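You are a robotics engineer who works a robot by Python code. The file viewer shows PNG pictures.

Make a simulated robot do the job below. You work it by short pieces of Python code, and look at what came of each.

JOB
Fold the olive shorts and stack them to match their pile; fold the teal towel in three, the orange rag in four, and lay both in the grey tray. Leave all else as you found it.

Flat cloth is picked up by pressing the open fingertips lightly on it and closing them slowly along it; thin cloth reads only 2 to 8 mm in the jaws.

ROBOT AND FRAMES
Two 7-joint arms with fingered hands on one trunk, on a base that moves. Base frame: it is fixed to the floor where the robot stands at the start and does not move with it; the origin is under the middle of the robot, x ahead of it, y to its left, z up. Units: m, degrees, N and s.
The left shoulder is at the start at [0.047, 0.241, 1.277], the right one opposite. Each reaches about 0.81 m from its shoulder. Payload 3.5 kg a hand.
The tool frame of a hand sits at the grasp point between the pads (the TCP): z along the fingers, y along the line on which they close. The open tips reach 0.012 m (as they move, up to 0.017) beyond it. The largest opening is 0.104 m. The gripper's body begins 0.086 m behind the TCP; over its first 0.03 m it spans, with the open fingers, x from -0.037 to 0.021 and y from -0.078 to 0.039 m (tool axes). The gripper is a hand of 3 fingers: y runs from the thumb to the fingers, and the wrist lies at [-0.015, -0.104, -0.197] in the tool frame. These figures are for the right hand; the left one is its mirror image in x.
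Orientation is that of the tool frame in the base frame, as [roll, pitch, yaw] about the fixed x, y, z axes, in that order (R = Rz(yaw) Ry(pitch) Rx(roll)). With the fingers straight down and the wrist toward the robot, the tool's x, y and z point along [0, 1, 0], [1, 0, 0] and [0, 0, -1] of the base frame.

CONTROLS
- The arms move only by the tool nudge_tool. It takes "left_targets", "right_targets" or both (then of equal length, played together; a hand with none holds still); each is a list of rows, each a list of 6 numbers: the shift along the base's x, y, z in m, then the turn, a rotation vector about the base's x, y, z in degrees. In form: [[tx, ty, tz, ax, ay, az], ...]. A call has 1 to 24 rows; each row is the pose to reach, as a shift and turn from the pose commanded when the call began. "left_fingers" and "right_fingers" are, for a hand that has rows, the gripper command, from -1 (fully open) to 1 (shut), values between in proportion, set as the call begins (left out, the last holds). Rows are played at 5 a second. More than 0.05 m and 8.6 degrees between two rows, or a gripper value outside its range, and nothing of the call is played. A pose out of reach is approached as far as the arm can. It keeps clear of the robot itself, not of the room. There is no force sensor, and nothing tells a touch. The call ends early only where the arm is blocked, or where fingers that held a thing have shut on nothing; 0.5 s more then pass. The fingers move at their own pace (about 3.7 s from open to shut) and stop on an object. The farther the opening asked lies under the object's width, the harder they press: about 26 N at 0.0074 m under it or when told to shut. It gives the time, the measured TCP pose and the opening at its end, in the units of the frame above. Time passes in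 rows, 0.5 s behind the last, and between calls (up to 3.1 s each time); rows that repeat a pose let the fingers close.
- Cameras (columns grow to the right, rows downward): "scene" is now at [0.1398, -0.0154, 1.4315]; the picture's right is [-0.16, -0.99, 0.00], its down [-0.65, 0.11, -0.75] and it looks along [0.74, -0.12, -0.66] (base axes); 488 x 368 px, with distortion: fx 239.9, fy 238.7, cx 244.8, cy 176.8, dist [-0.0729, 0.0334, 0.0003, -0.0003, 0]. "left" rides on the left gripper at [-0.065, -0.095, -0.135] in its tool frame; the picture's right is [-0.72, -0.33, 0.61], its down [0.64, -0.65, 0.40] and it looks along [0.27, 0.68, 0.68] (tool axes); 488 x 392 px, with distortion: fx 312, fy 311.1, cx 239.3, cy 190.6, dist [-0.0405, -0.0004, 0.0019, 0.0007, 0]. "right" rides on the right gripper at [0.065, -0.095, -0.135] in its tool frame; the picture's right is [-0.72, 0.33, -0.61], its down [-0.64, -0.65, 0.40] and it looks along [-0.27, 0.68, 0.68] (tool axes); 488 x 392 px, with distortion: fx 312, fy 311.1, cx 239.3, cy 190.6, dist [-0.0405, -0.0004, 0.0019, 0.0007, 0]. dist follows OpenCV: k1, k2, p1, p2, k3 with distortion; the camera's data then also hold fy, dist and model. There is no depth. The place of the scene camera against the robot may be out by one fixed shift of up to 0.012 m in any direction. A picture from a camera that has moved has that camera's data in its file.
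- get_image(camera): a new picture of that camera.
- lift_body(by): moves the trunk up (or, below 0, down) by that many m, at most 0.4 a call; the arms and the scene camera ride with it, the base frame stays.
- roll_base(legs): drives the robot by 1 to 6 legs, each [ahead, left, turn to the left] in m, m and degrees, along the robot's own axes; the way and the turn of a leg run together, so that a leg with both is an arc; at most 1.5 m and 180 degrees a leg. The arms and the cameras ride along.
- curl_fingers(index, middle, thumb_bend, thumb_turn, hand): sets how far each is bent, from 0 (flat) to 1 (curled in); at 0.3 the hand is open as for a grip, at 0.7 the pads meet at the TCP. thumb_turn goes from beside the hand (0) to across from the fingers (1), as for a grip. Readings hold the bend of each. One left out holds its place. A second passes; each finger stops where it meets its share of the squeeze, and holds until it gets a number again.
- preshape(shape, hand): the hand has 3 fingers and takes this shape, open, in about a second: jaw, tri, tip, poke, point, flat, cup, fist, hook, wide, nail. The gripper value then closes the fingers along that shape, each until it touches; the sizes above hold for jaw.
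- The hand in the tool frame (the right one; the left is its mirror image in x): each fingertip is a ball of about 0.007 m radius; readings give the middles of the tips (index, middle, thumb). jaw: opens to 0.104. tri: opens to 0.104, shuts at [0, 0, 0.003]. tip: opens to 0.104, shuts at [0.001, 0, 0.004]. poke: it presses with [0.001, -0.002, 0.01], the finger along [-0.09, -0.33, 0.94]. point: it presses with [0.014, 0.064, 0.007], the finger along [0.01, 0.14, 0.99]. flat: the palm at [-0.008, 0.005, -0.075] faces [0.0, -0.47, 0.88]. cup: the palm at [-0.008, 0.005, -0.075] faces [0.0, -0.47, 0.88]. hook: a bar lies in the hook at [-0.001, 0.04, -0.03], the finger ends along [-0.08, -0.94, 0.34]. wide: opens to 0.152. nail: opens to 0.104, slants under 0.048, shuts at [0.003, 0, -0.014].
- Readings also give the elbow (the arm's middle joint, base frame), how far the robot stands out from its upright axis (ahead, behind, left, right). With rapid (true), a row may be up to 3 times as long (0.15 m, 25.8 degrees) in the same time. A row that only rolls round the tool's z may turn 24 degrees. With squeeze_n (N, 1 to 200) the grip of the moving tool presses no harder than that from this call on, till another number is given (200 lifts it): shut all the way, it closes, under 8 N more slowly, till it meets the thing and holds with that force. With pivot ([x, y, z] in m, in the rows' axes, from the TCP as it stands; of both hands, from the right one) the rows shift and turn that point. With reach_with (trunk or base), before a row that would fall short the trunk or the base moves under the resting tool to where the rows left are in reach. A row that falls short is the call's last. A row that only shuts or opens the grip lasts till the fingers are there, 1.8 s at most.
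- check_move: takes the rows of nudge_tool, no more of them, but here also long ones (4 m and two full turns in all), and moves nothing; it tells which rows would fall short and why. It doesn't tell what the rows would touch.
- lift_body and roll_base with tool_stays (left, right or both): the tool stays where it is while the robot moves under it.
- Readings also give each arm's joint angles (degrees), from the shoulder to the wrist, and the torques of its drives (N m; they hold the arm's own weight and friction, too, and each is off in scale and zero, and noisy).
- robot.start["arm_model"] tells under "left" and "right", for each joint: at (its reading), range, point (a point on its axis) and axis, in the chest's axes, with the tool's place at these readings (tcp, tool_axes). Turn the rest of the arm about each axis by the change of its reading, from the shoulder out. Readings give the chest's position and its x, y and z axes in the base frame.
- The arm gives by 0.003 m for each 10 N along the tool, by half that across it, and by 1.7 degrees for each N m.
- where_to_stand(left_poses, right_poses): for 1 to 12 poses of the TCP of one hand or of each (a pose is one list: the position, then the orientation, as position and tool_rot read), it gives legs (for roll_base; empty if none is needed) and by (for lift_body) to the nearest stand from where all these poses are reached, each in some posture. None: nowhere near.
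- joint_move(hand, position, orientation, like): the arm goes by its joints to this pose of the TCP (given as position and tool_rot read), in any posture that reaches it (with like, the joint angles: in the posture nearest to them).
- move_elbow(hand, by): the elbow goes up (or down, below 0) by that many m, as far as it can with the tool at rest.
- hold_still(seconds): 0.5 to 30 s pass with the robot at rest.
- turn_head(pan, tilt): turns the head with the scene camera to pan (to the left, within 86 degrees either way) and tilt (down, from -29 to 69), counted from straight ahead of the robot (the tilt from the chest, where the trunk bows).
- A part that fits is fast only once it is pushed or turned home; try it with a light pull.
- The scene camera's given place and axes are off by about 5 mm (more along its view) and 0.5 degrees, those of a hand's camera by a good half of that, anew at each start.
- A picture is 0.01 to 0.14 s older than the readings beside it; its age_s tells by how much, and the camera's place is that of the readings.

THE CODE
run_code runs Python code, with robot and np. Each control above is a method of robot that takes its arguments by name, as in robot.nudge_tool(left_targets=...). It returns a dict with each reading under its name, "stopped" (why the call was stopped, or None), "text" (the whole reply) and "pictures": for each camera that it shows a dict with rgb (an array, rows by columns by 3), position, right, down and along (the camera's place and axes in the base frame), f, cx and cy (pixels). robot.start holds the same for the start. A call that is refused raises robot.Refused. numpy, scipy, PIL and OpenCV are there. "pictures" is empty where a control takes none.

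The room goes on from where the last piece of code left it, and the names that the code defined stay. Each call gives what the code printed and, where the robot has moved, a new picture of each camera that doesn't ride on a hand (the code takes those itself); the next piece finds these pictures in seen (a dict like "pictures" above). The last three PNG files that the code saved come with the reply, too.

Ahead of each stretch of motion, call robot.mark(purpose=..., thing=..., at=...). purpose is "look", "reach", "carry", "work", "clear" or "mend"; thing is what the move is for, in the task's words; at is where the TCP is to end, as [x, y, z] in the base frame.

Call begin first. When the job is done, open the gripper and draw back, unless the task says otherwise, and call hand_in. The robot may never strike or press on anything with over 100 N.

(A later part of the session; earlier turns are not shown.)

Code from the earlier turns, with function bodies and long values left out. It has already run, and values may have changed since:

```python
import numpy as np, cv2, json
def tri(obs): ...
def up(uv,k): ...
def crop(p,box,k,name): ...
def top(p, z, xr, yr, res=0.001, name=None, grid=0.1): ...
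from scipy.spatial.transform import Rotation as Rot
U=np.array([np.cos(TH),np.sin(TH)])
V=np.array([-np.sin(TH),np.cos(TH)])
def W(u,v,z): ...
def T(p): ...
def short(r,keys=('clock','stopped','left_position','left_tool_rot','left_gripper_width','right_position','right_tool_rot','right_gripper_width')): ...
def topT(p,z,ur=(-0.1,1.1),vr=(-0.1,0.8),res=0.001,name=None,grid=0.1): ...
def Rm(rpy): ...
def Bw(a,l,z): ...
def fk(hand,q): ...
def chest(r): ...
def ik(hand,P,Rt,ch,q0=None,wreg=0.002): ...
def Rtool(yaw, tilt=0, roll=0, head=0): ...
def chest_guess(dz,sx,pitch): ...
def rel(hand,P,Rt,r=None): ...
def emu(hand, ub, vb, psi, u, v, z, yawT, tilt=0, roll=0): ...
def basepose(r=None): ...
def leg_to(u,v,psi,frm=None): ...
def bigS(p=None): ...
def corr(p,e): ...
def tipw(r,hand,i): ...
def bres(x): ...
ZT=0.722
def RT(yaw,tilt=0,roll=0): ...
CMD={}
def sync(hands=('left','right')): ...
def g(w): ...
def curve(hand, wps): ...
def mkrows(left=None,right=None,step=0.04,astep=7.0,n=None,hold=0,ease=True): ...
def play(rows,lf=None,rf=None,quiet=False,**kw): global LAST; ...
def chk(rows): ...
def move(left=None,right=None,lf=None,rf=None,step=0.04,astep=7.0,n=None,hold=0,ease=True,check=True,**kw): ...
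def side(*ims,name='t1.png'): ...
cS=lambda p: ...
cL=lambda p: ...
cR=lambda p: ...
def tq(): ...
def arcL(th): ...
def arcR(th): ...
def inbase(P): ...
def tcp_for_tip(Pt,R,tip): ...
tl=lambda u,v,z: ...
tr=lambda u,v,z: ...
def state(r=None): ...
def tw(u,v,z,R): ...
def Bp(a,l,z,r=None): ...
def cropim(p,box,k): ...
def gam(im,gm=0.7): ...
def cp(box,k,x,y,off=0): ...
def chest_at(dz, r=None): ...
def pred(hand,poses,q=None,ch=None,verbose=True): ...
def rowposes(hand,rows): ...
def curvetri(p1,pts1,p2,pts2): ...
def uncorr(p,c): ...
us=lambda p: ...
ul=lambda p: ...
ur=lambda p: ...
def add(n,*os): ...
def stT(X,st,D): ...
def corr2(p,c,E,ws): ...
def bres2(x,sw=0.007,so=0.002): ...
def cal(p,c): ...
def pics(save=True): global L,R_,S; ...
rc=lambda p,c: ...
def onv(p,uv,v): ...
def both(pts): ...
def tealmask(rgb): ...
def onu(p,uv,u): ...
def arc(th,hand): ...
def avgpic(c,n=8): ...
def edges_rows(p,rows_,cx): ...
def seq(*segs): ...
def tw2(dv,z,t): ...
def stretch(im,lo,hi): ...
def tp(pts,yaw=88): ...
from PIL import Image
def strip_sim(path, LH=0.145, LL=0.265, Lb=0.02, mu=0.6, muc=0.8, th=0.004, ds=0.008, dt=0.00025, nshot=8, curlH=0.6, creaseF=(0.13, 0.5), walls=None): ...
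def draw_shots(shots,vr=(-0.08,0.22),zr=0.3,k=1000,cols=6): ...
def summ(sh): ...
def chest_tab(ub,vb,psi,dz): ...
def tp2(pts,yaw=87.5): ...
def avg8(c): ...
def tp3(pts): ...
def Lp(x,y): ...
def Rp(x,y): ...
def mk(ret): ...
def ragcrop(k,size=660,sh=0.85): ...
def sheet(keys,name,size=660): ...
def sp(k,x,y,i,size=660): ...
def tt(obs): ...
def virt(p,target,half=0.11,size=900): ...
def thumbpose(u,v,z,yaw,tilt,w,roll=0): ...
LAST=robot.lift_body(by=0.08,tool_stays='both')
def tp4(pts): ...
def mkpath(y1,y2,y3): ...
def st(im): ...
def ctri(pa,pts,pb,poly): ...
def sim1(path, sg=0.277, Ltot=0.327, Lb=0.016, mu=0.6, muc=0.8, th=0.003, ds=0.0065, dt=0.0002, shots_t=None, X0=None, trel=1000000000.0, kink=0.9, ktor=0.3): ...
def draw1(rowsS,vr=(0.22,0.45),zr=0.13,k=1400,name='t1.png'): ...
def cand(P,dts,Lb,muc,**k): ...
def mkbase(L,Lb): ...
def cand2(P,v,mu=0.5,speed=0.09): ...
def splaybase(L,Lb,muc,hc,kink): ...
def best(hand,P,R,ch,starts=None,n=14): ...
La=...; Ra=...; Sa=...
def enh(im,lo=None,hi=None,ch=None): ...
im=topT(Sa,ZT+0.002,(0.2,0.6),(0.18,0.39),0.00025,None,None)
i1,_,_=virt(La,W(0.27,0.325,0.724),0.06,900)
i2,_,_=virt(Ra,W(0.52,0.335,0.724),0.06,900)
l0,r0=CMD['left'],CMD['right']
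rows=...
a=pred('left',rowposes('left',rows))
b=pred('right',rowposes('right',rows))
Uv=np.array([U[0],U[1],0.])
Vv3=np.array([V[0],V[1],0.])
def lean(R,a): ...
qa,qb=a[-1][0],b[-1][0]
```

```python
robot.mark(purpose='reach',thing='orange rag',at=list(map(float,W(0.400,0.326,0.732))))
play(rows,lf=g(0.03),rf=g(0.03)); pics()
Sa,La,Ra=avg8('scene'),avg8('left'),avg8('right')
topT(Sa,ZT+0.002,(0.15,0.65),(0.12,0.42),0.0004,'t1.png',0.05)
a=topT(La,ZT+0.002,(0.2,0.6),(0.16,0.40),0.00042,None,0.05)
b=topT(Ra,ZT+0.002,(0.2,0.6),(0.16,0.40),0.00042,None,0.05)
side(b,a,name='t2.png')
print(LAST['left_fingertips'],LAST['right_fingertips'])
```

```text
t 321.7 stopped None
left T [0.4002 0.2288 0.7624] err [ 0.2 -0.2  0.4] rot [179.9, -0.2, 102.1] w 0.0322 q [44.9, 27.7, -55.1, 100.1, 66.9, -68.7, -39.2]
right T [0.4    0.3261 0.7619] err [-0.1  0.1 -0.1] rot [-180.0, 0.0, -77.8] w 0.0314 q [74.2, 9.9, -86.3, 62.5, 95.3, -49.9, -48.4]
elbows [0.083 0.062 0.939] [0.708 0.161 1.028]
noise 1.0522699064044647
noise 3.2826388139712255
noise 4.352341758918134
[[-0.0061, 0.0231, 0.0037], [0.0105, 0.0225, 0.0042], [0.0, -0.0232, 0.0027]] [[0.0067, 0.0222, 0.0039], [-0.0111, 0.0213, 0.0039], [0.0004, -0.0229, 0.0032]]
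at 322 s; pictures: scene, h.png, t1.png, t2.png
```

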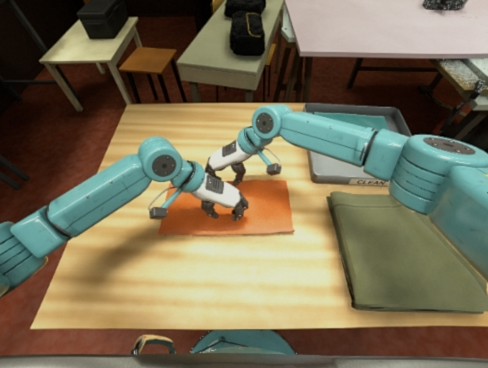

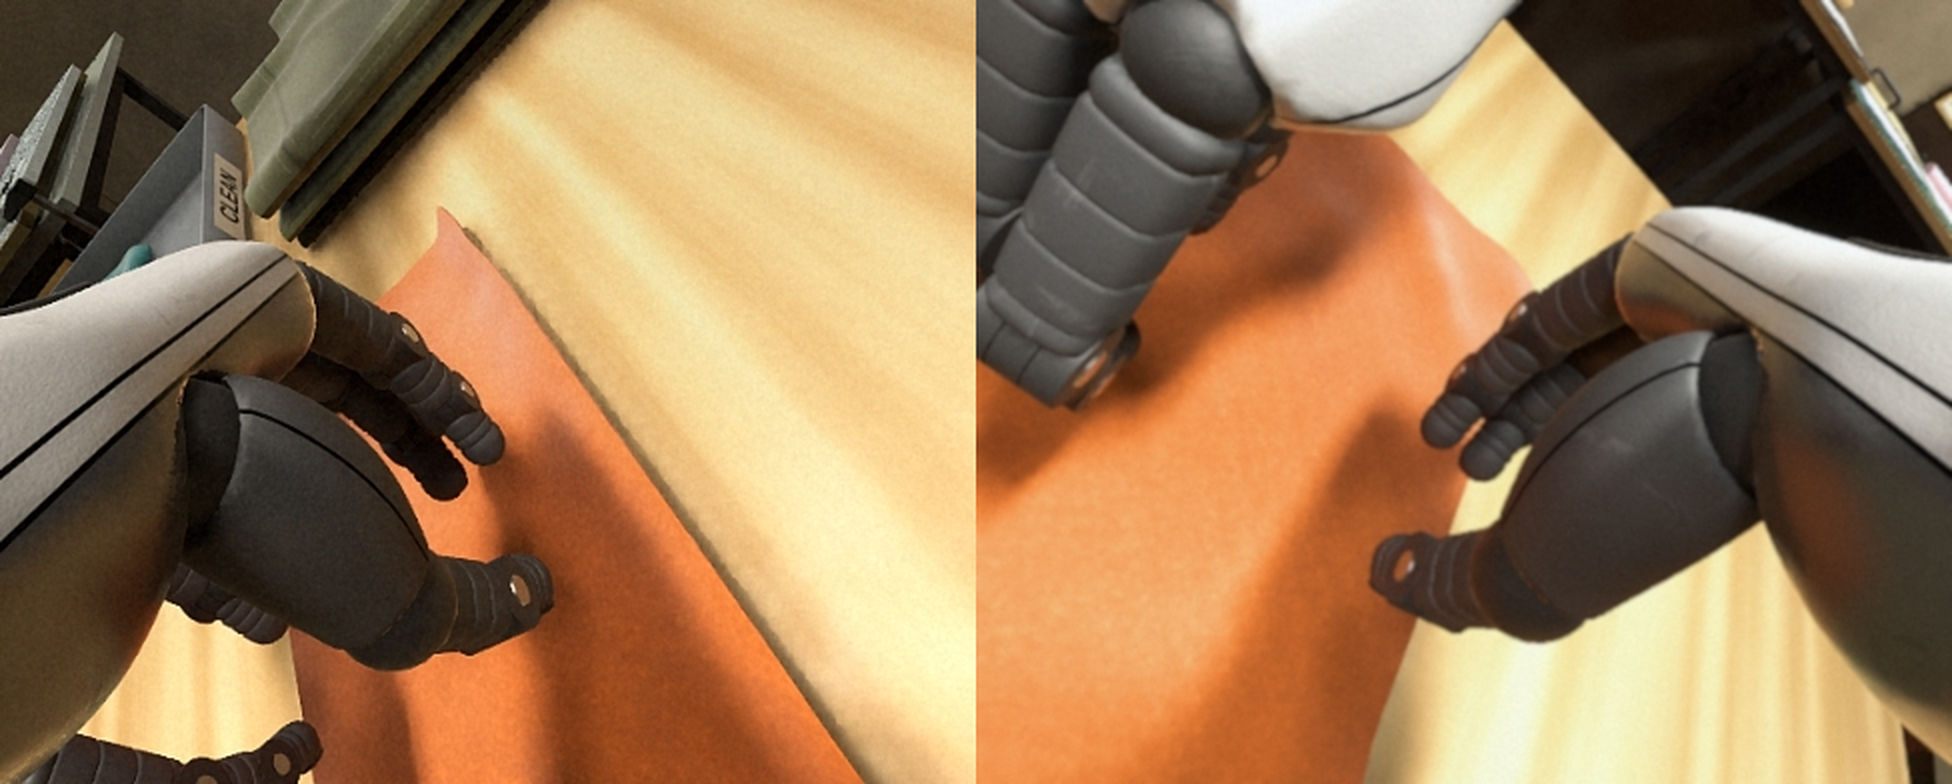

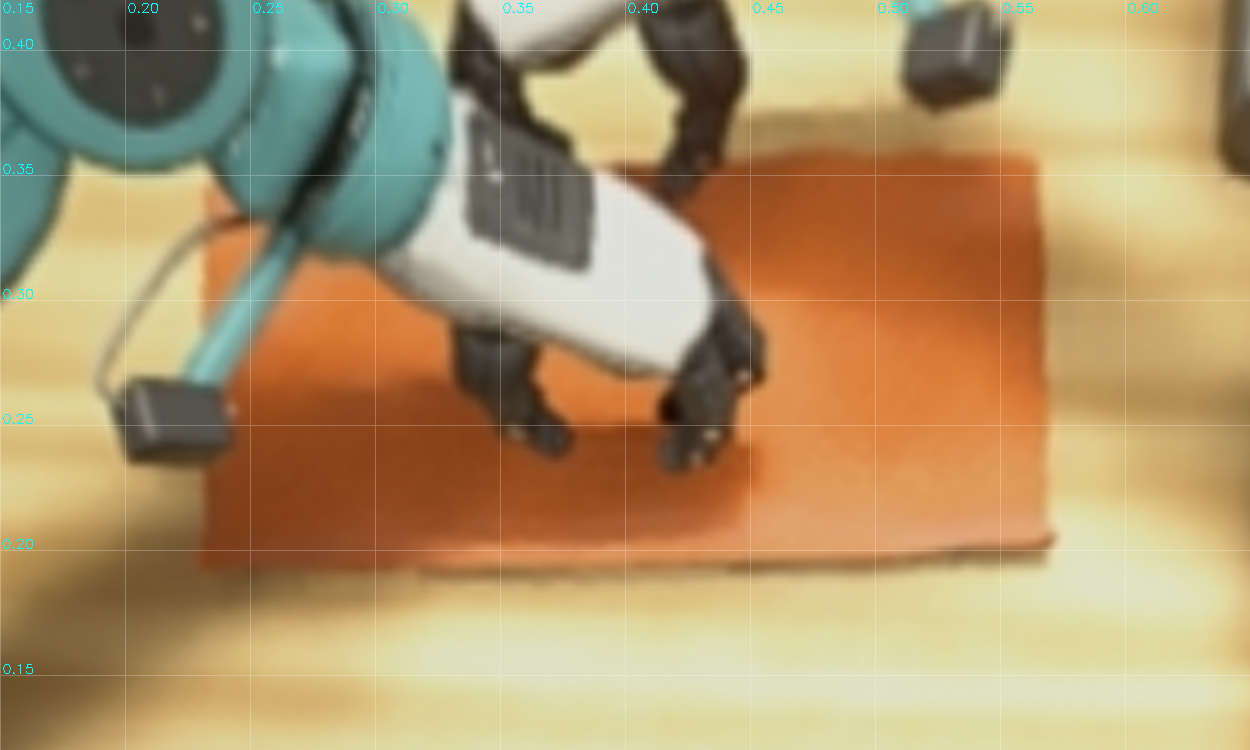

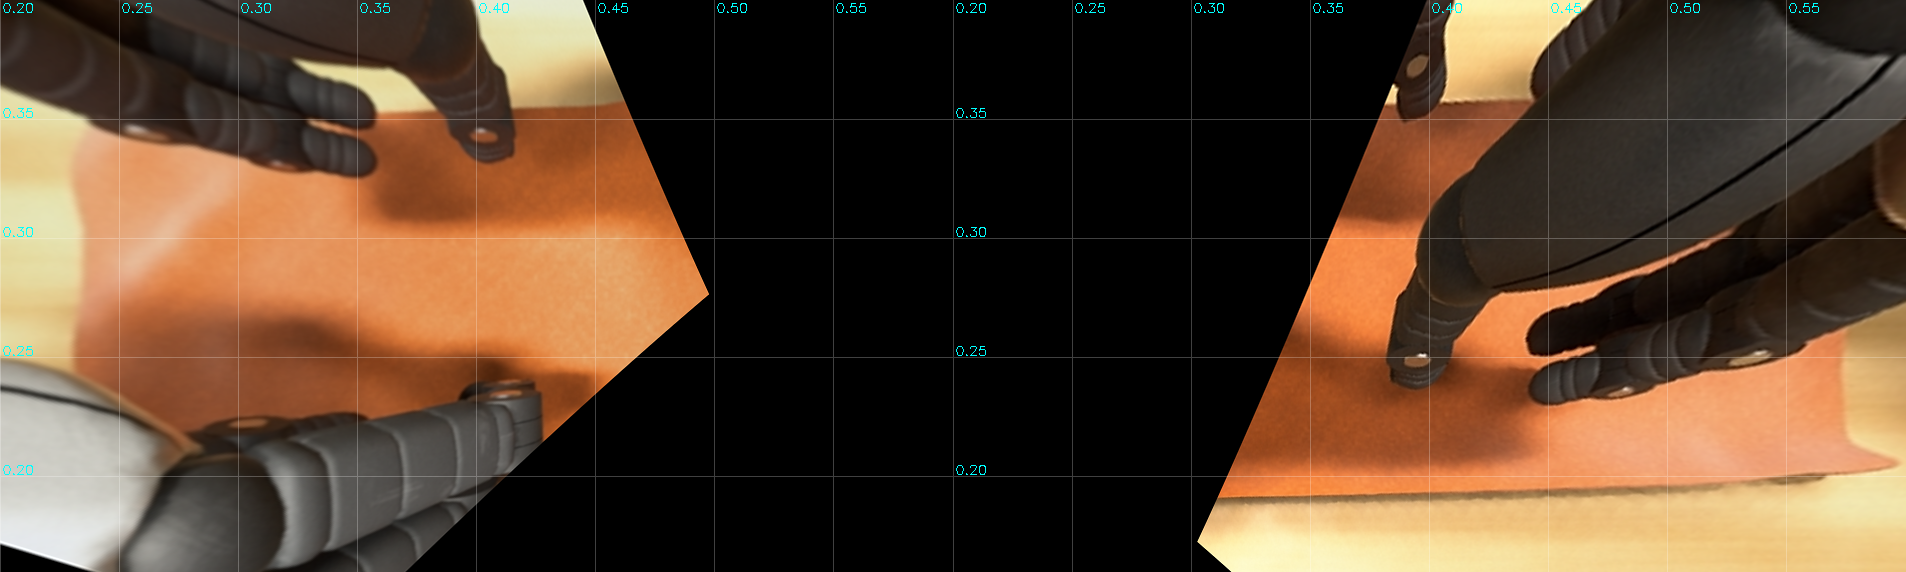

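```python
robot.mark(purpose='reach',thing='orange rag',at=list(map(float,W(0.399,0.324,0.7315))))
move(left=[(W(0.4000,0.225,0.7313),RT(0,0))],right=[(W(0.3990,0.324,0.7316),RT(180,0))],n=4)
print(LAST['left_fingertips'],LAST['right_fingertips'])
l0,r0=CMD['left'],CMD['right']
move(left=[l0],right=[r0],n=7,lf=1,rf=1,ease=False,check=False)
pics()
print(LAST['left_fingertips'],LAST['right_fingertips'])
Sa,La,Ra=avg8('scene'),avg8('left'),avg8('right')
topT(Sa,ZT+0.002,(0.15,0.65),(0.12,0.42),0.0004,'t1.png',0.05)
i1,_,_=virt(La,W(0.40,0.225,0.73),0.06,900); i2,_,_=virt(Ra,W(0.40,0.31,0.73),0.06,900)
side(i1,i2,name='t3.png')
```

```text
t 323.0 stopped None
left T [0.4011 0.2254 0.7334] err [1.  0.7 2.1] rot [179.7, -0.2, 102.0] w 0.0314 q [42.6, 27.0, -56.1, 96.7, 65.9, -65.3, -42.6]
right T [0.3986 0.3238 0.7331] err [-0.3 -0.3  1.5] rot [179.9, 0.1, -77.9] w 0.0316 q [70.9, 7.9, -85.8, 57.8, 95.0, -48.3, -52.5]
elbows [0.087 0.054 0.931] [0.697 0.154 1.013]
[[-0.0065, 0.0216, 0.004], [0.0104, 0.0203, 0.0038], [0.0002, -0.0219, 0.003]] [[0.0067, 0.0222, 0.0039], [-0.0111, 0.0213, 0.0039], [0.0004, -0.0229, 0.0032]]
t 326.4 stopped None
left T [0.4003 0.2263 0.7331] err [-0.   1.4  1.8] rot [179.8, -0.4, 102.0] w 0.0042 q [42.6, 27.1, -56.1, 96.6, 65.8, -65.2, -42.7]
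right T [0.398  0.3237 0.7339] err [-0.9 -0.5  2.3] rot [179.9, 0.1, -78.0] w 0.0 q [71.0, 8.0, -85.9, 58.0, 95.0, -48.3, -52.2]
elbows [0.087 0.054 0.931] [0.697 0.155 1.013]
[[-0.008, 0.0065, 0.0032], [0.0103, 0.0079, 0.0032], [0.0016, -0.001, -0.0003]] [[0.0081, 0.0029, 0.0045], [-0.0081, 0.0032, 0.0041], [-0.0007, -0.008, 0.0052]]
noise 1.0524270003665614
noise 5.002555977174187
noise 2.8382879627444844
at 326 s; pictures: scene, h.png, t1.png, t3.png
```

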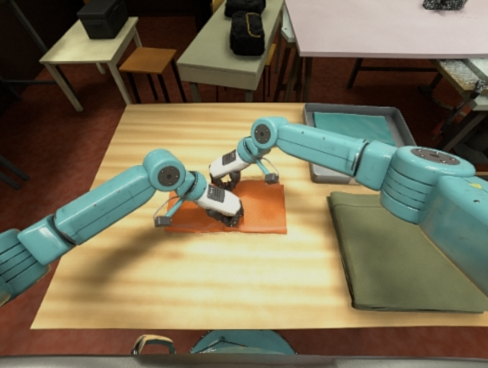

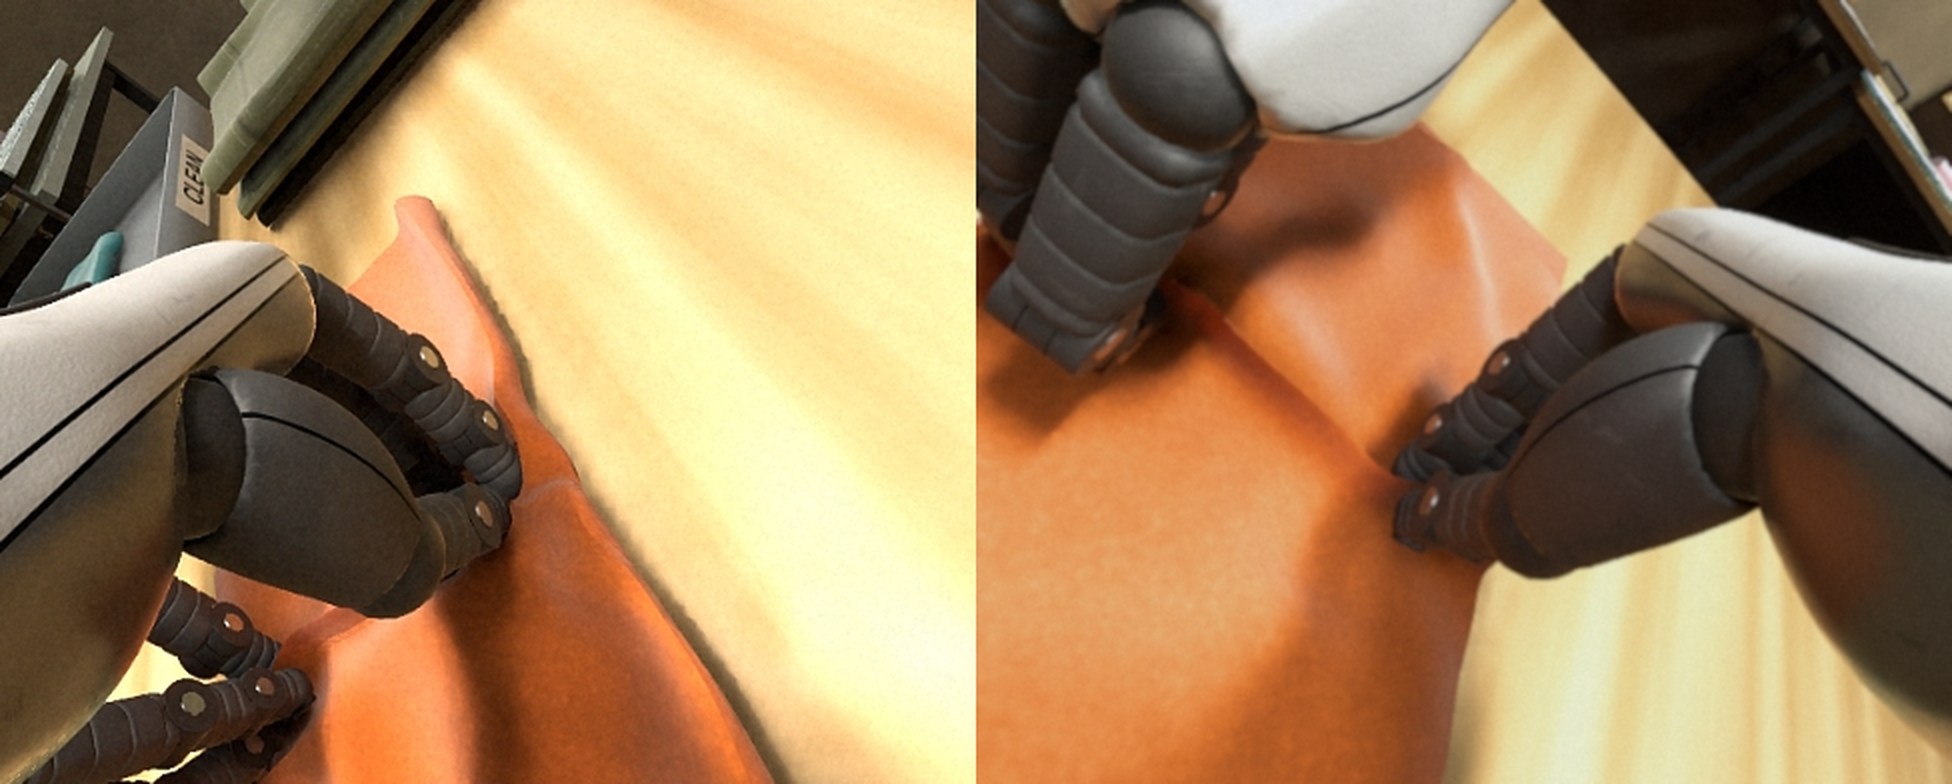

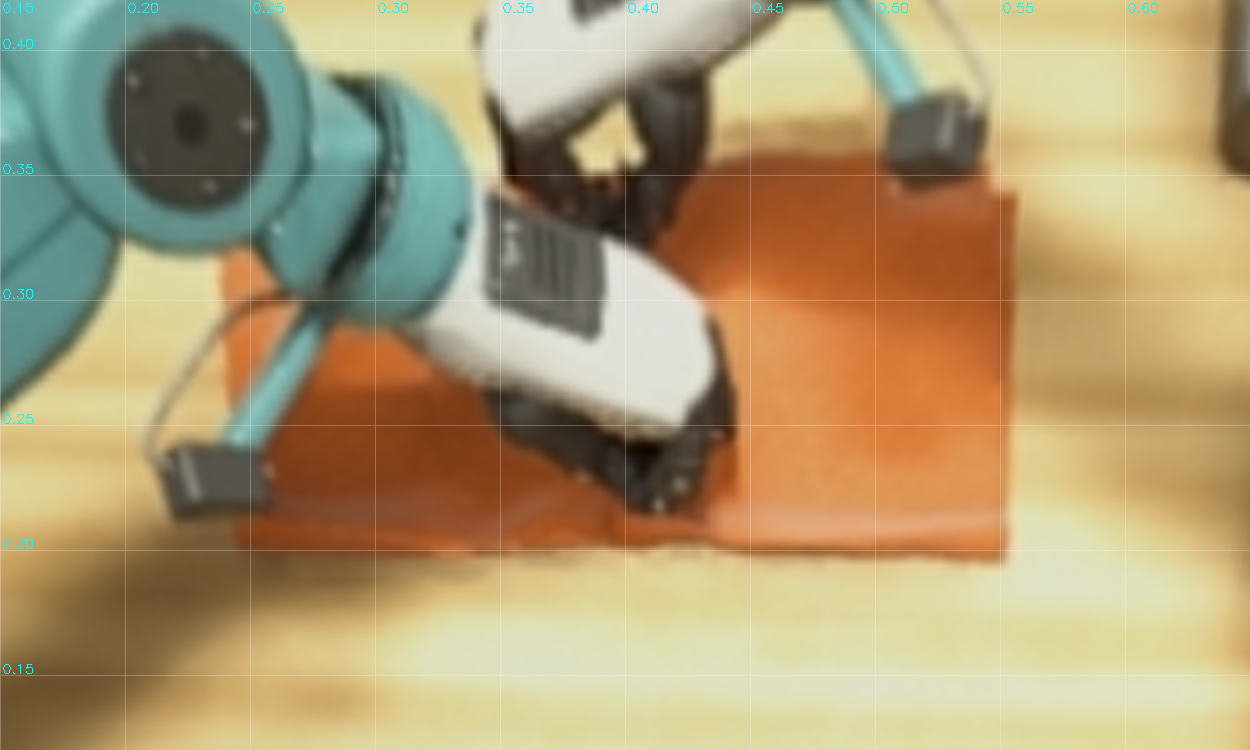

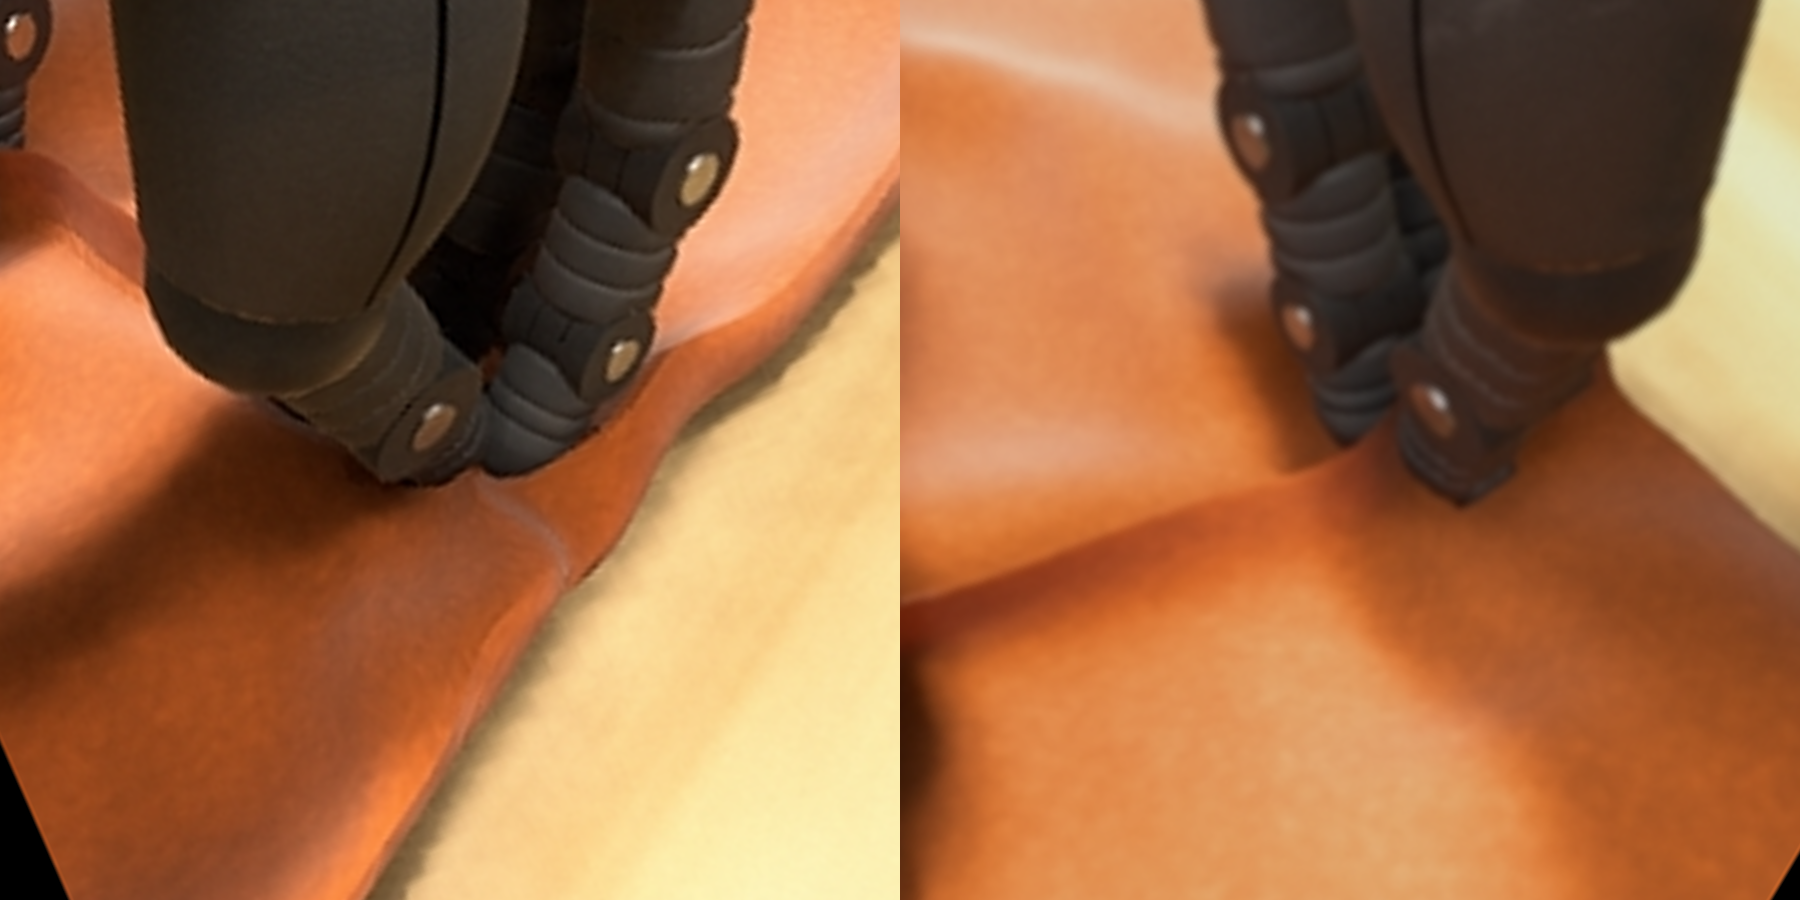

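```python
im=topT(Ra,ZT+0.002,(0.21,0.41),(0.22,0.38),0.00022,None,0.05)
i2,_,_=virt(Ra,W(0.265,0.305,0.724),0.055,900)
Image.fromarray(np.hstack([im,enh(im,100,190)])).save('t1.png')
Image.fromarray(np.hstack([i2,enh(i2,100,190)])).save('t2.png')
im=topT(Sa,ZT+0.002,(0.42,0.60),(0.18,0.39),0.00022,None,0.05)
Image.fromarray(np.hstack([im,enh(im,60,180)])).save('t3.png')
```

```text
at 326 s; pictures: t1.png, t2.png, t3.png
```

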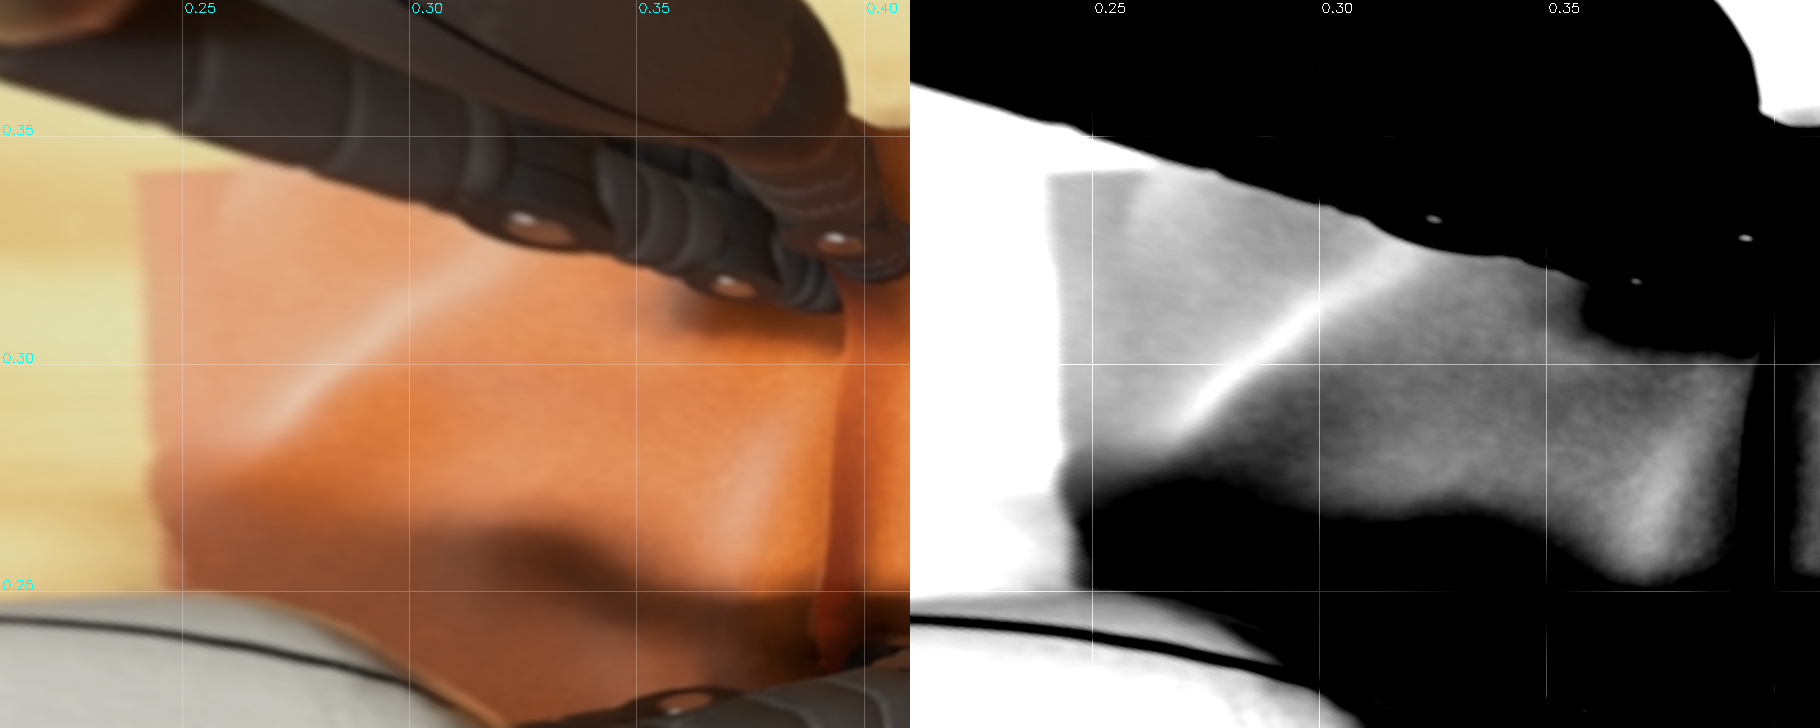

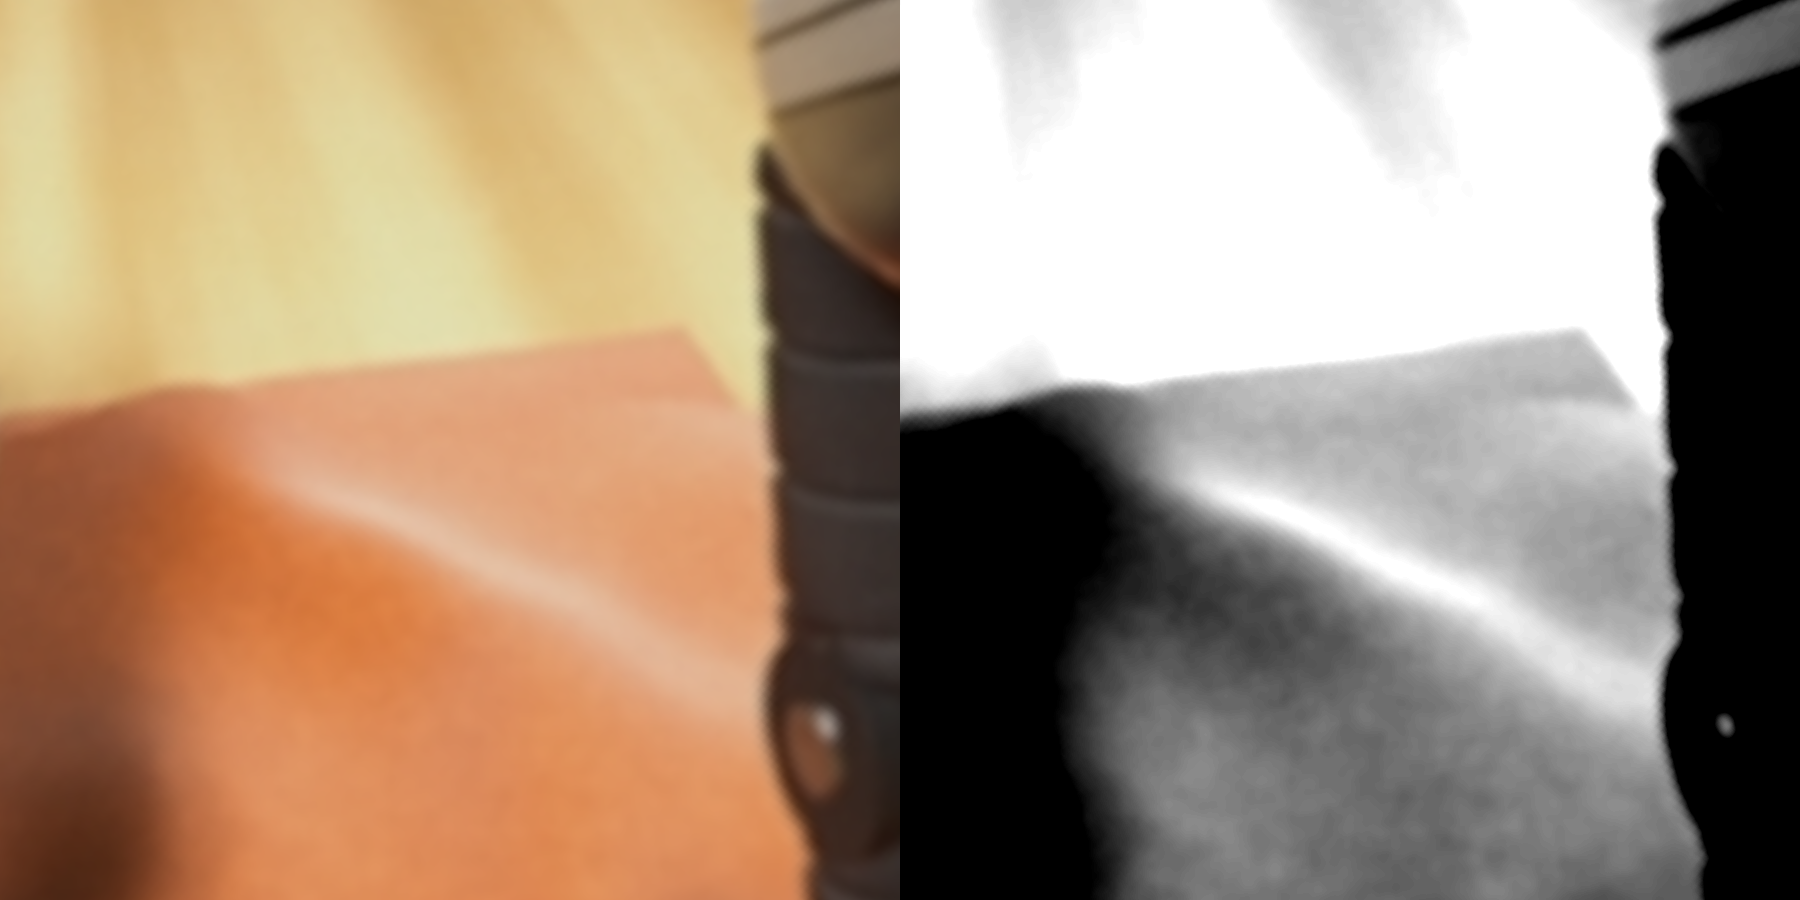

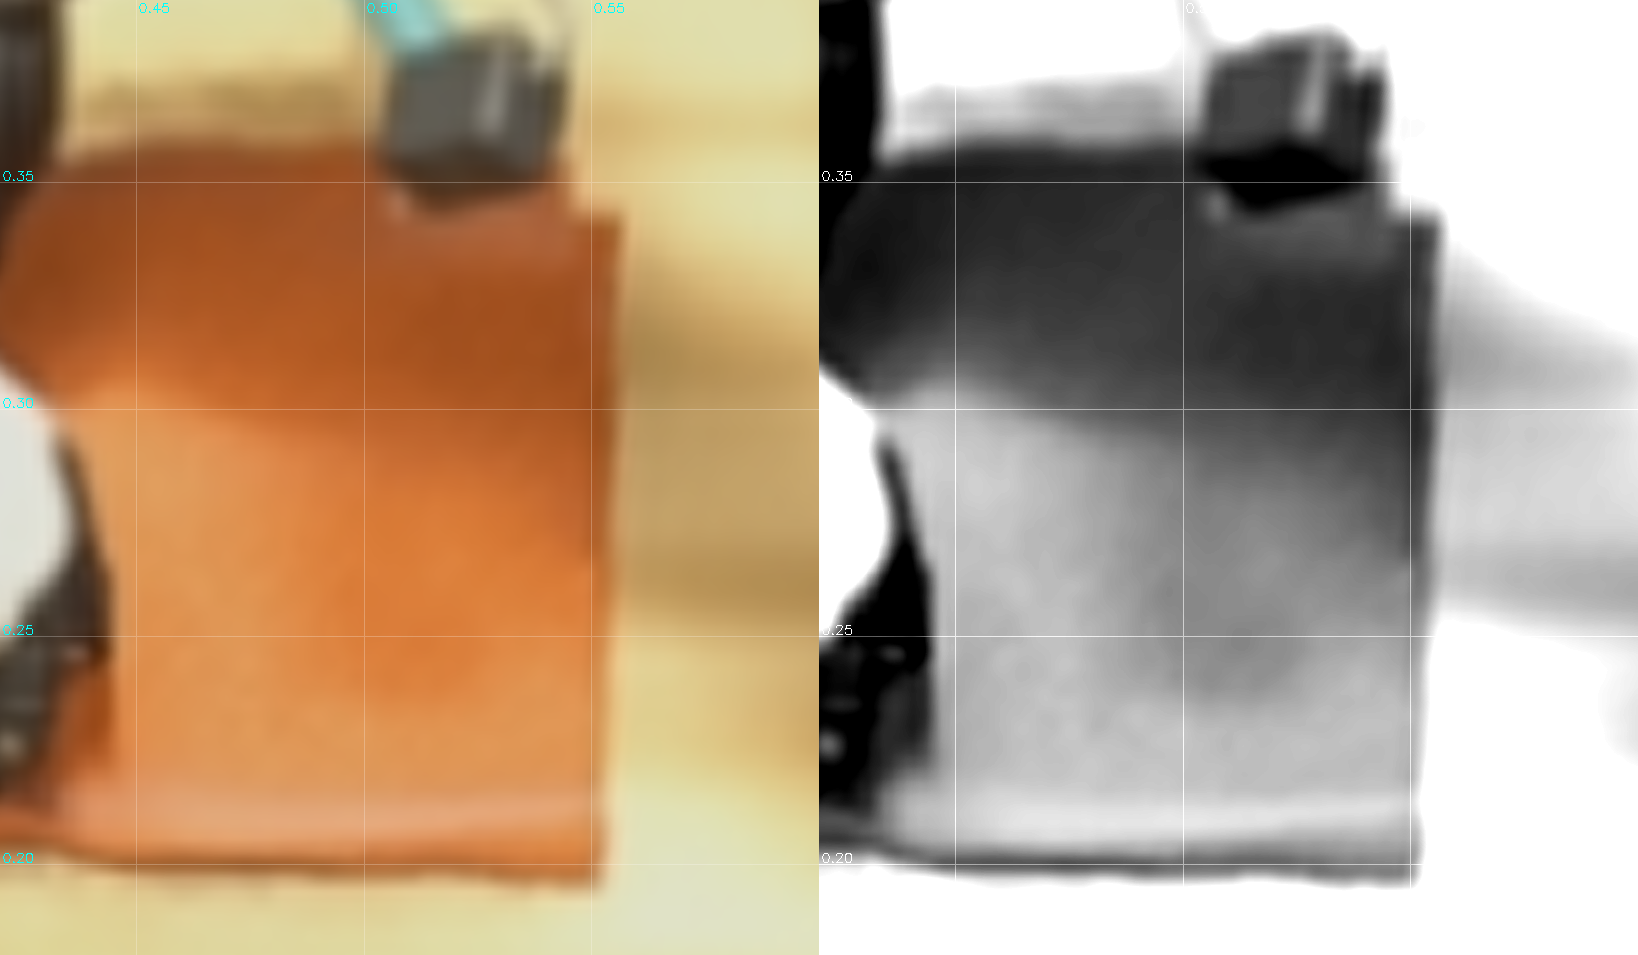

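```python
robot.mark(purpose='carry',thing='orange rag',at=list(map(float,W(0.40,0.324,0.96))))
S0=Sa
move(left=[(W(0.400,0.225,0.785),RT(0,0))],right=[(W(0.399,0.324,0.785),RT(180,0))],n=5)
pics()
Sa,La,Ra=avg8('scene'),avg8('left'),avg8('right')
topT(Sa,ZT+0.002,(0.2,0.62),(0.15,0.42),0.0003,'t1.png',0.05)
topT(Ra,ZT+0.002,(0.22,0.48),(0.20,0.39),0.00025,'t2.png',0.05);
```

```text
t 327.7 stopped None
left T [0.4    0.2256 0.7862] err [-0.1  0.6  1.2] rot [179.9, -0.2, 102.0] w 0.004 q [46.3, 28.5, -54.2, 103.9, 67.5, -71.2, -36.2]
right T [0.3989 0.323  0.7845] err [ 0.1 -1.  -0.5] rot [-179.9, 0.0, -78.0] w 0.0 q [76.9, 11.5, -87.5, 67.0, 95.4, -50.2, -44.2]
elbows [0.079 0.067 0.945] [0.716 0.166 1.042]
noise 1.0533415745899177
noise 3.1063396804576
noise 4.255963031898881
at 328 s; pictures: scene, h.png, t1.png, t2.png
```

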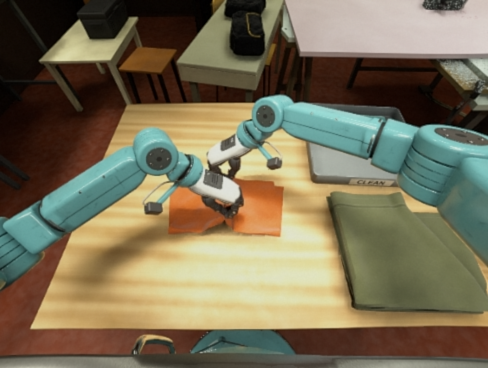

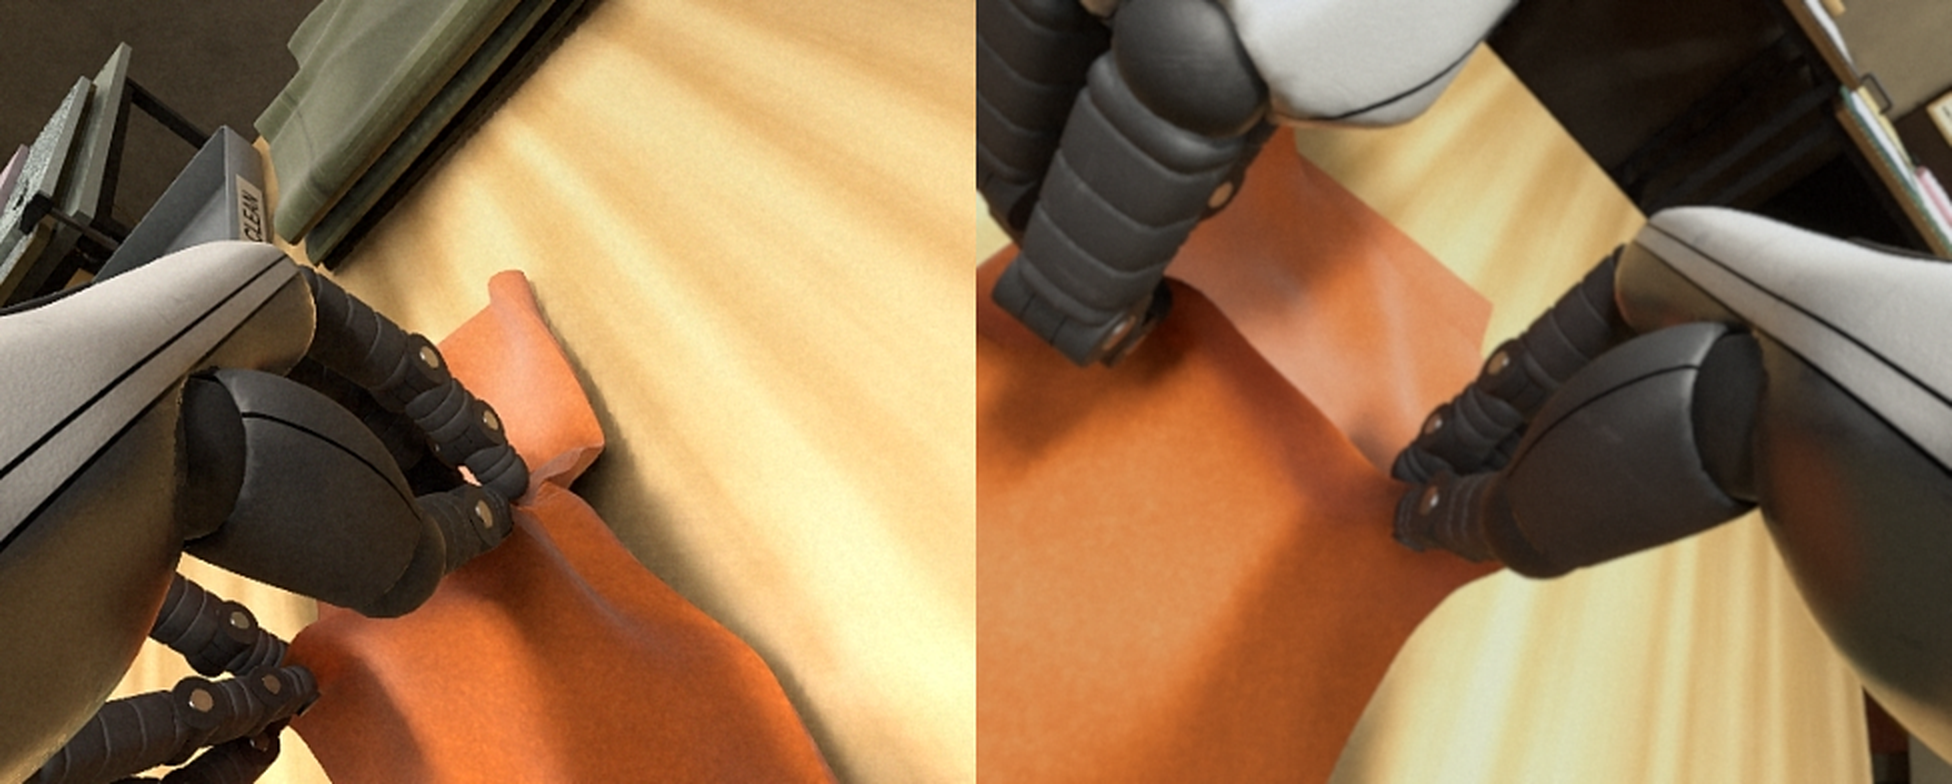

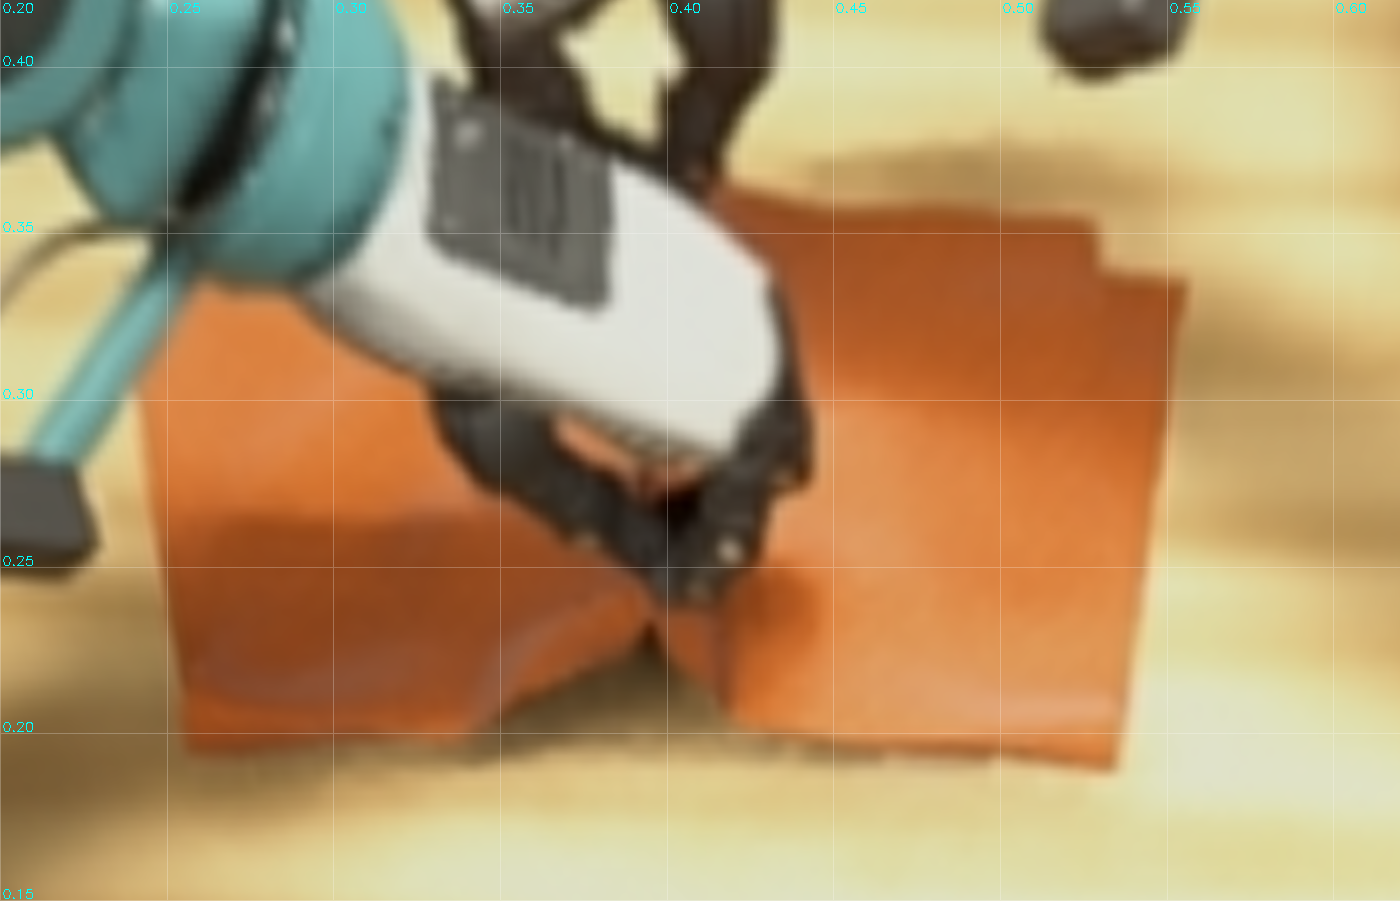

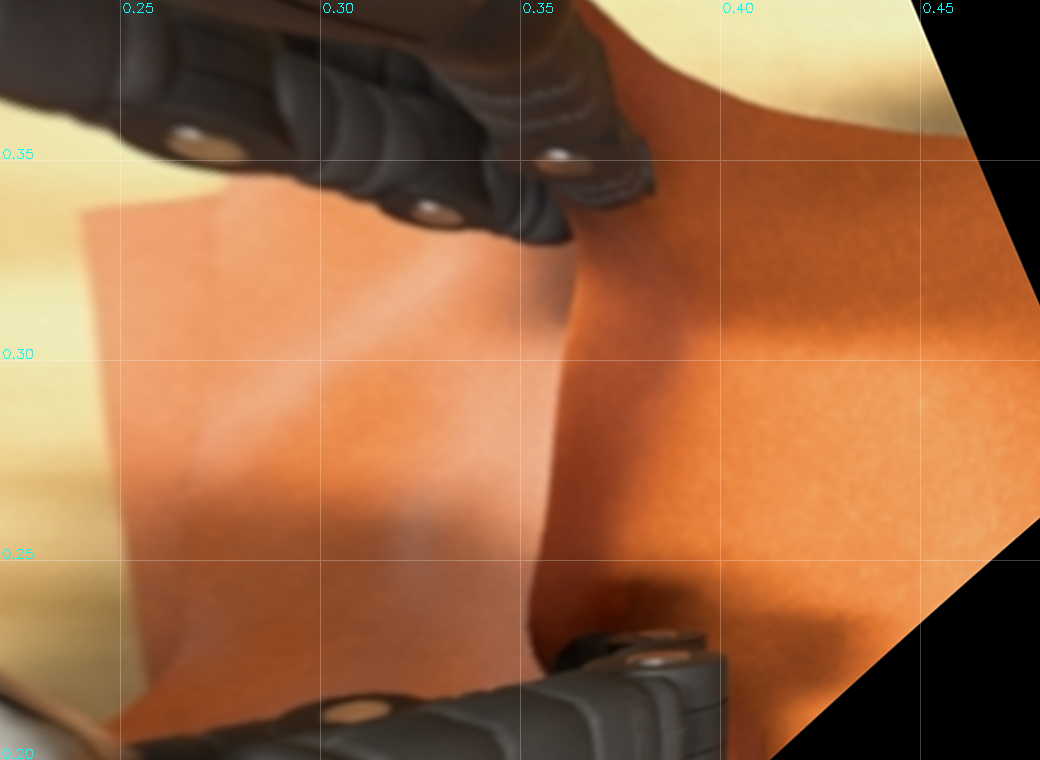

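```python
robot.mark(purpose='mend',thing='orange rag',at=list(map(float,W(0.399,0.322,0.7318))))
move(left=[(W(0.400,0.225,0.742),RT(0,0))],right=[(W(0.399,0.323,0.7320),RT(180,0))],n=6)
r0=CMD['right']
move(right=[r0],n=9,rf=g(0.056),ease=False,check=False)
pics(); print(LAST['right_fingertips'])
Sa,La,Ra=avg8('scene'),avg8('left'),avg8('right')
topT(Sa,ZT+0.002,(0.2,0.62),(0.15,0.42),0.0003,'t1.png',0.05)
topT(Ra,ZT+0.002,(0.22,0.48),(0.20,0.39),0.00025,'t2.png',0.05);
```

```text
t 329.3 stopped None
left T [0.3999 0.2256 0.744 ] err [-0.2  0.6  2. ] rot [179.9, -0.2, 102.0] w 0.004 q [43.3, 27.4, -55.7, 98.1, 66.1, -66.5, -41.4]
right T [0.3976 0.322  0.7352] err [-1.1 -1.2  3.2] rot [179.9, -0.1, -78.0] w 0.0 q [71.3, 8.1, -86.5, 58.4, 95.4, -48.1, -51.8]
elbows [0.085 0.056 0.934] [0.698 0.155 1.015]
t 332.1 stopped None
left T [0.4    0.2248 0.7427] err [ 0.1 -0.1  0.7] rot [179.9, -0.2, 102.0] w 0.004 q [43.1, 27.5, -55.8, 98.2, 66.0, -66.5, -41.3]
right T [0.3991 0.3228 0.733 ] err [ 0.2 -0.1  1. ] rot [180.0, 0.1, -77.9] w 0.0265 q [71.1, 8.2, -86.5, 58.3, 95.3, -47.9, -52.2]
elbows [0.085 0.055 0.933] [0.698 0.155 1.014]
[[0.0061, 0.0177, 0.0028], [-0.0101, 0.0203, 0.004], [-0.0001, -0.0198, 0.0023]]
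noise 1.0489132940539312
noise 6.61253816917881
noise 4.881120416256144
at 332 s; pictures: scene, h.png, t1.png, t2.png
```

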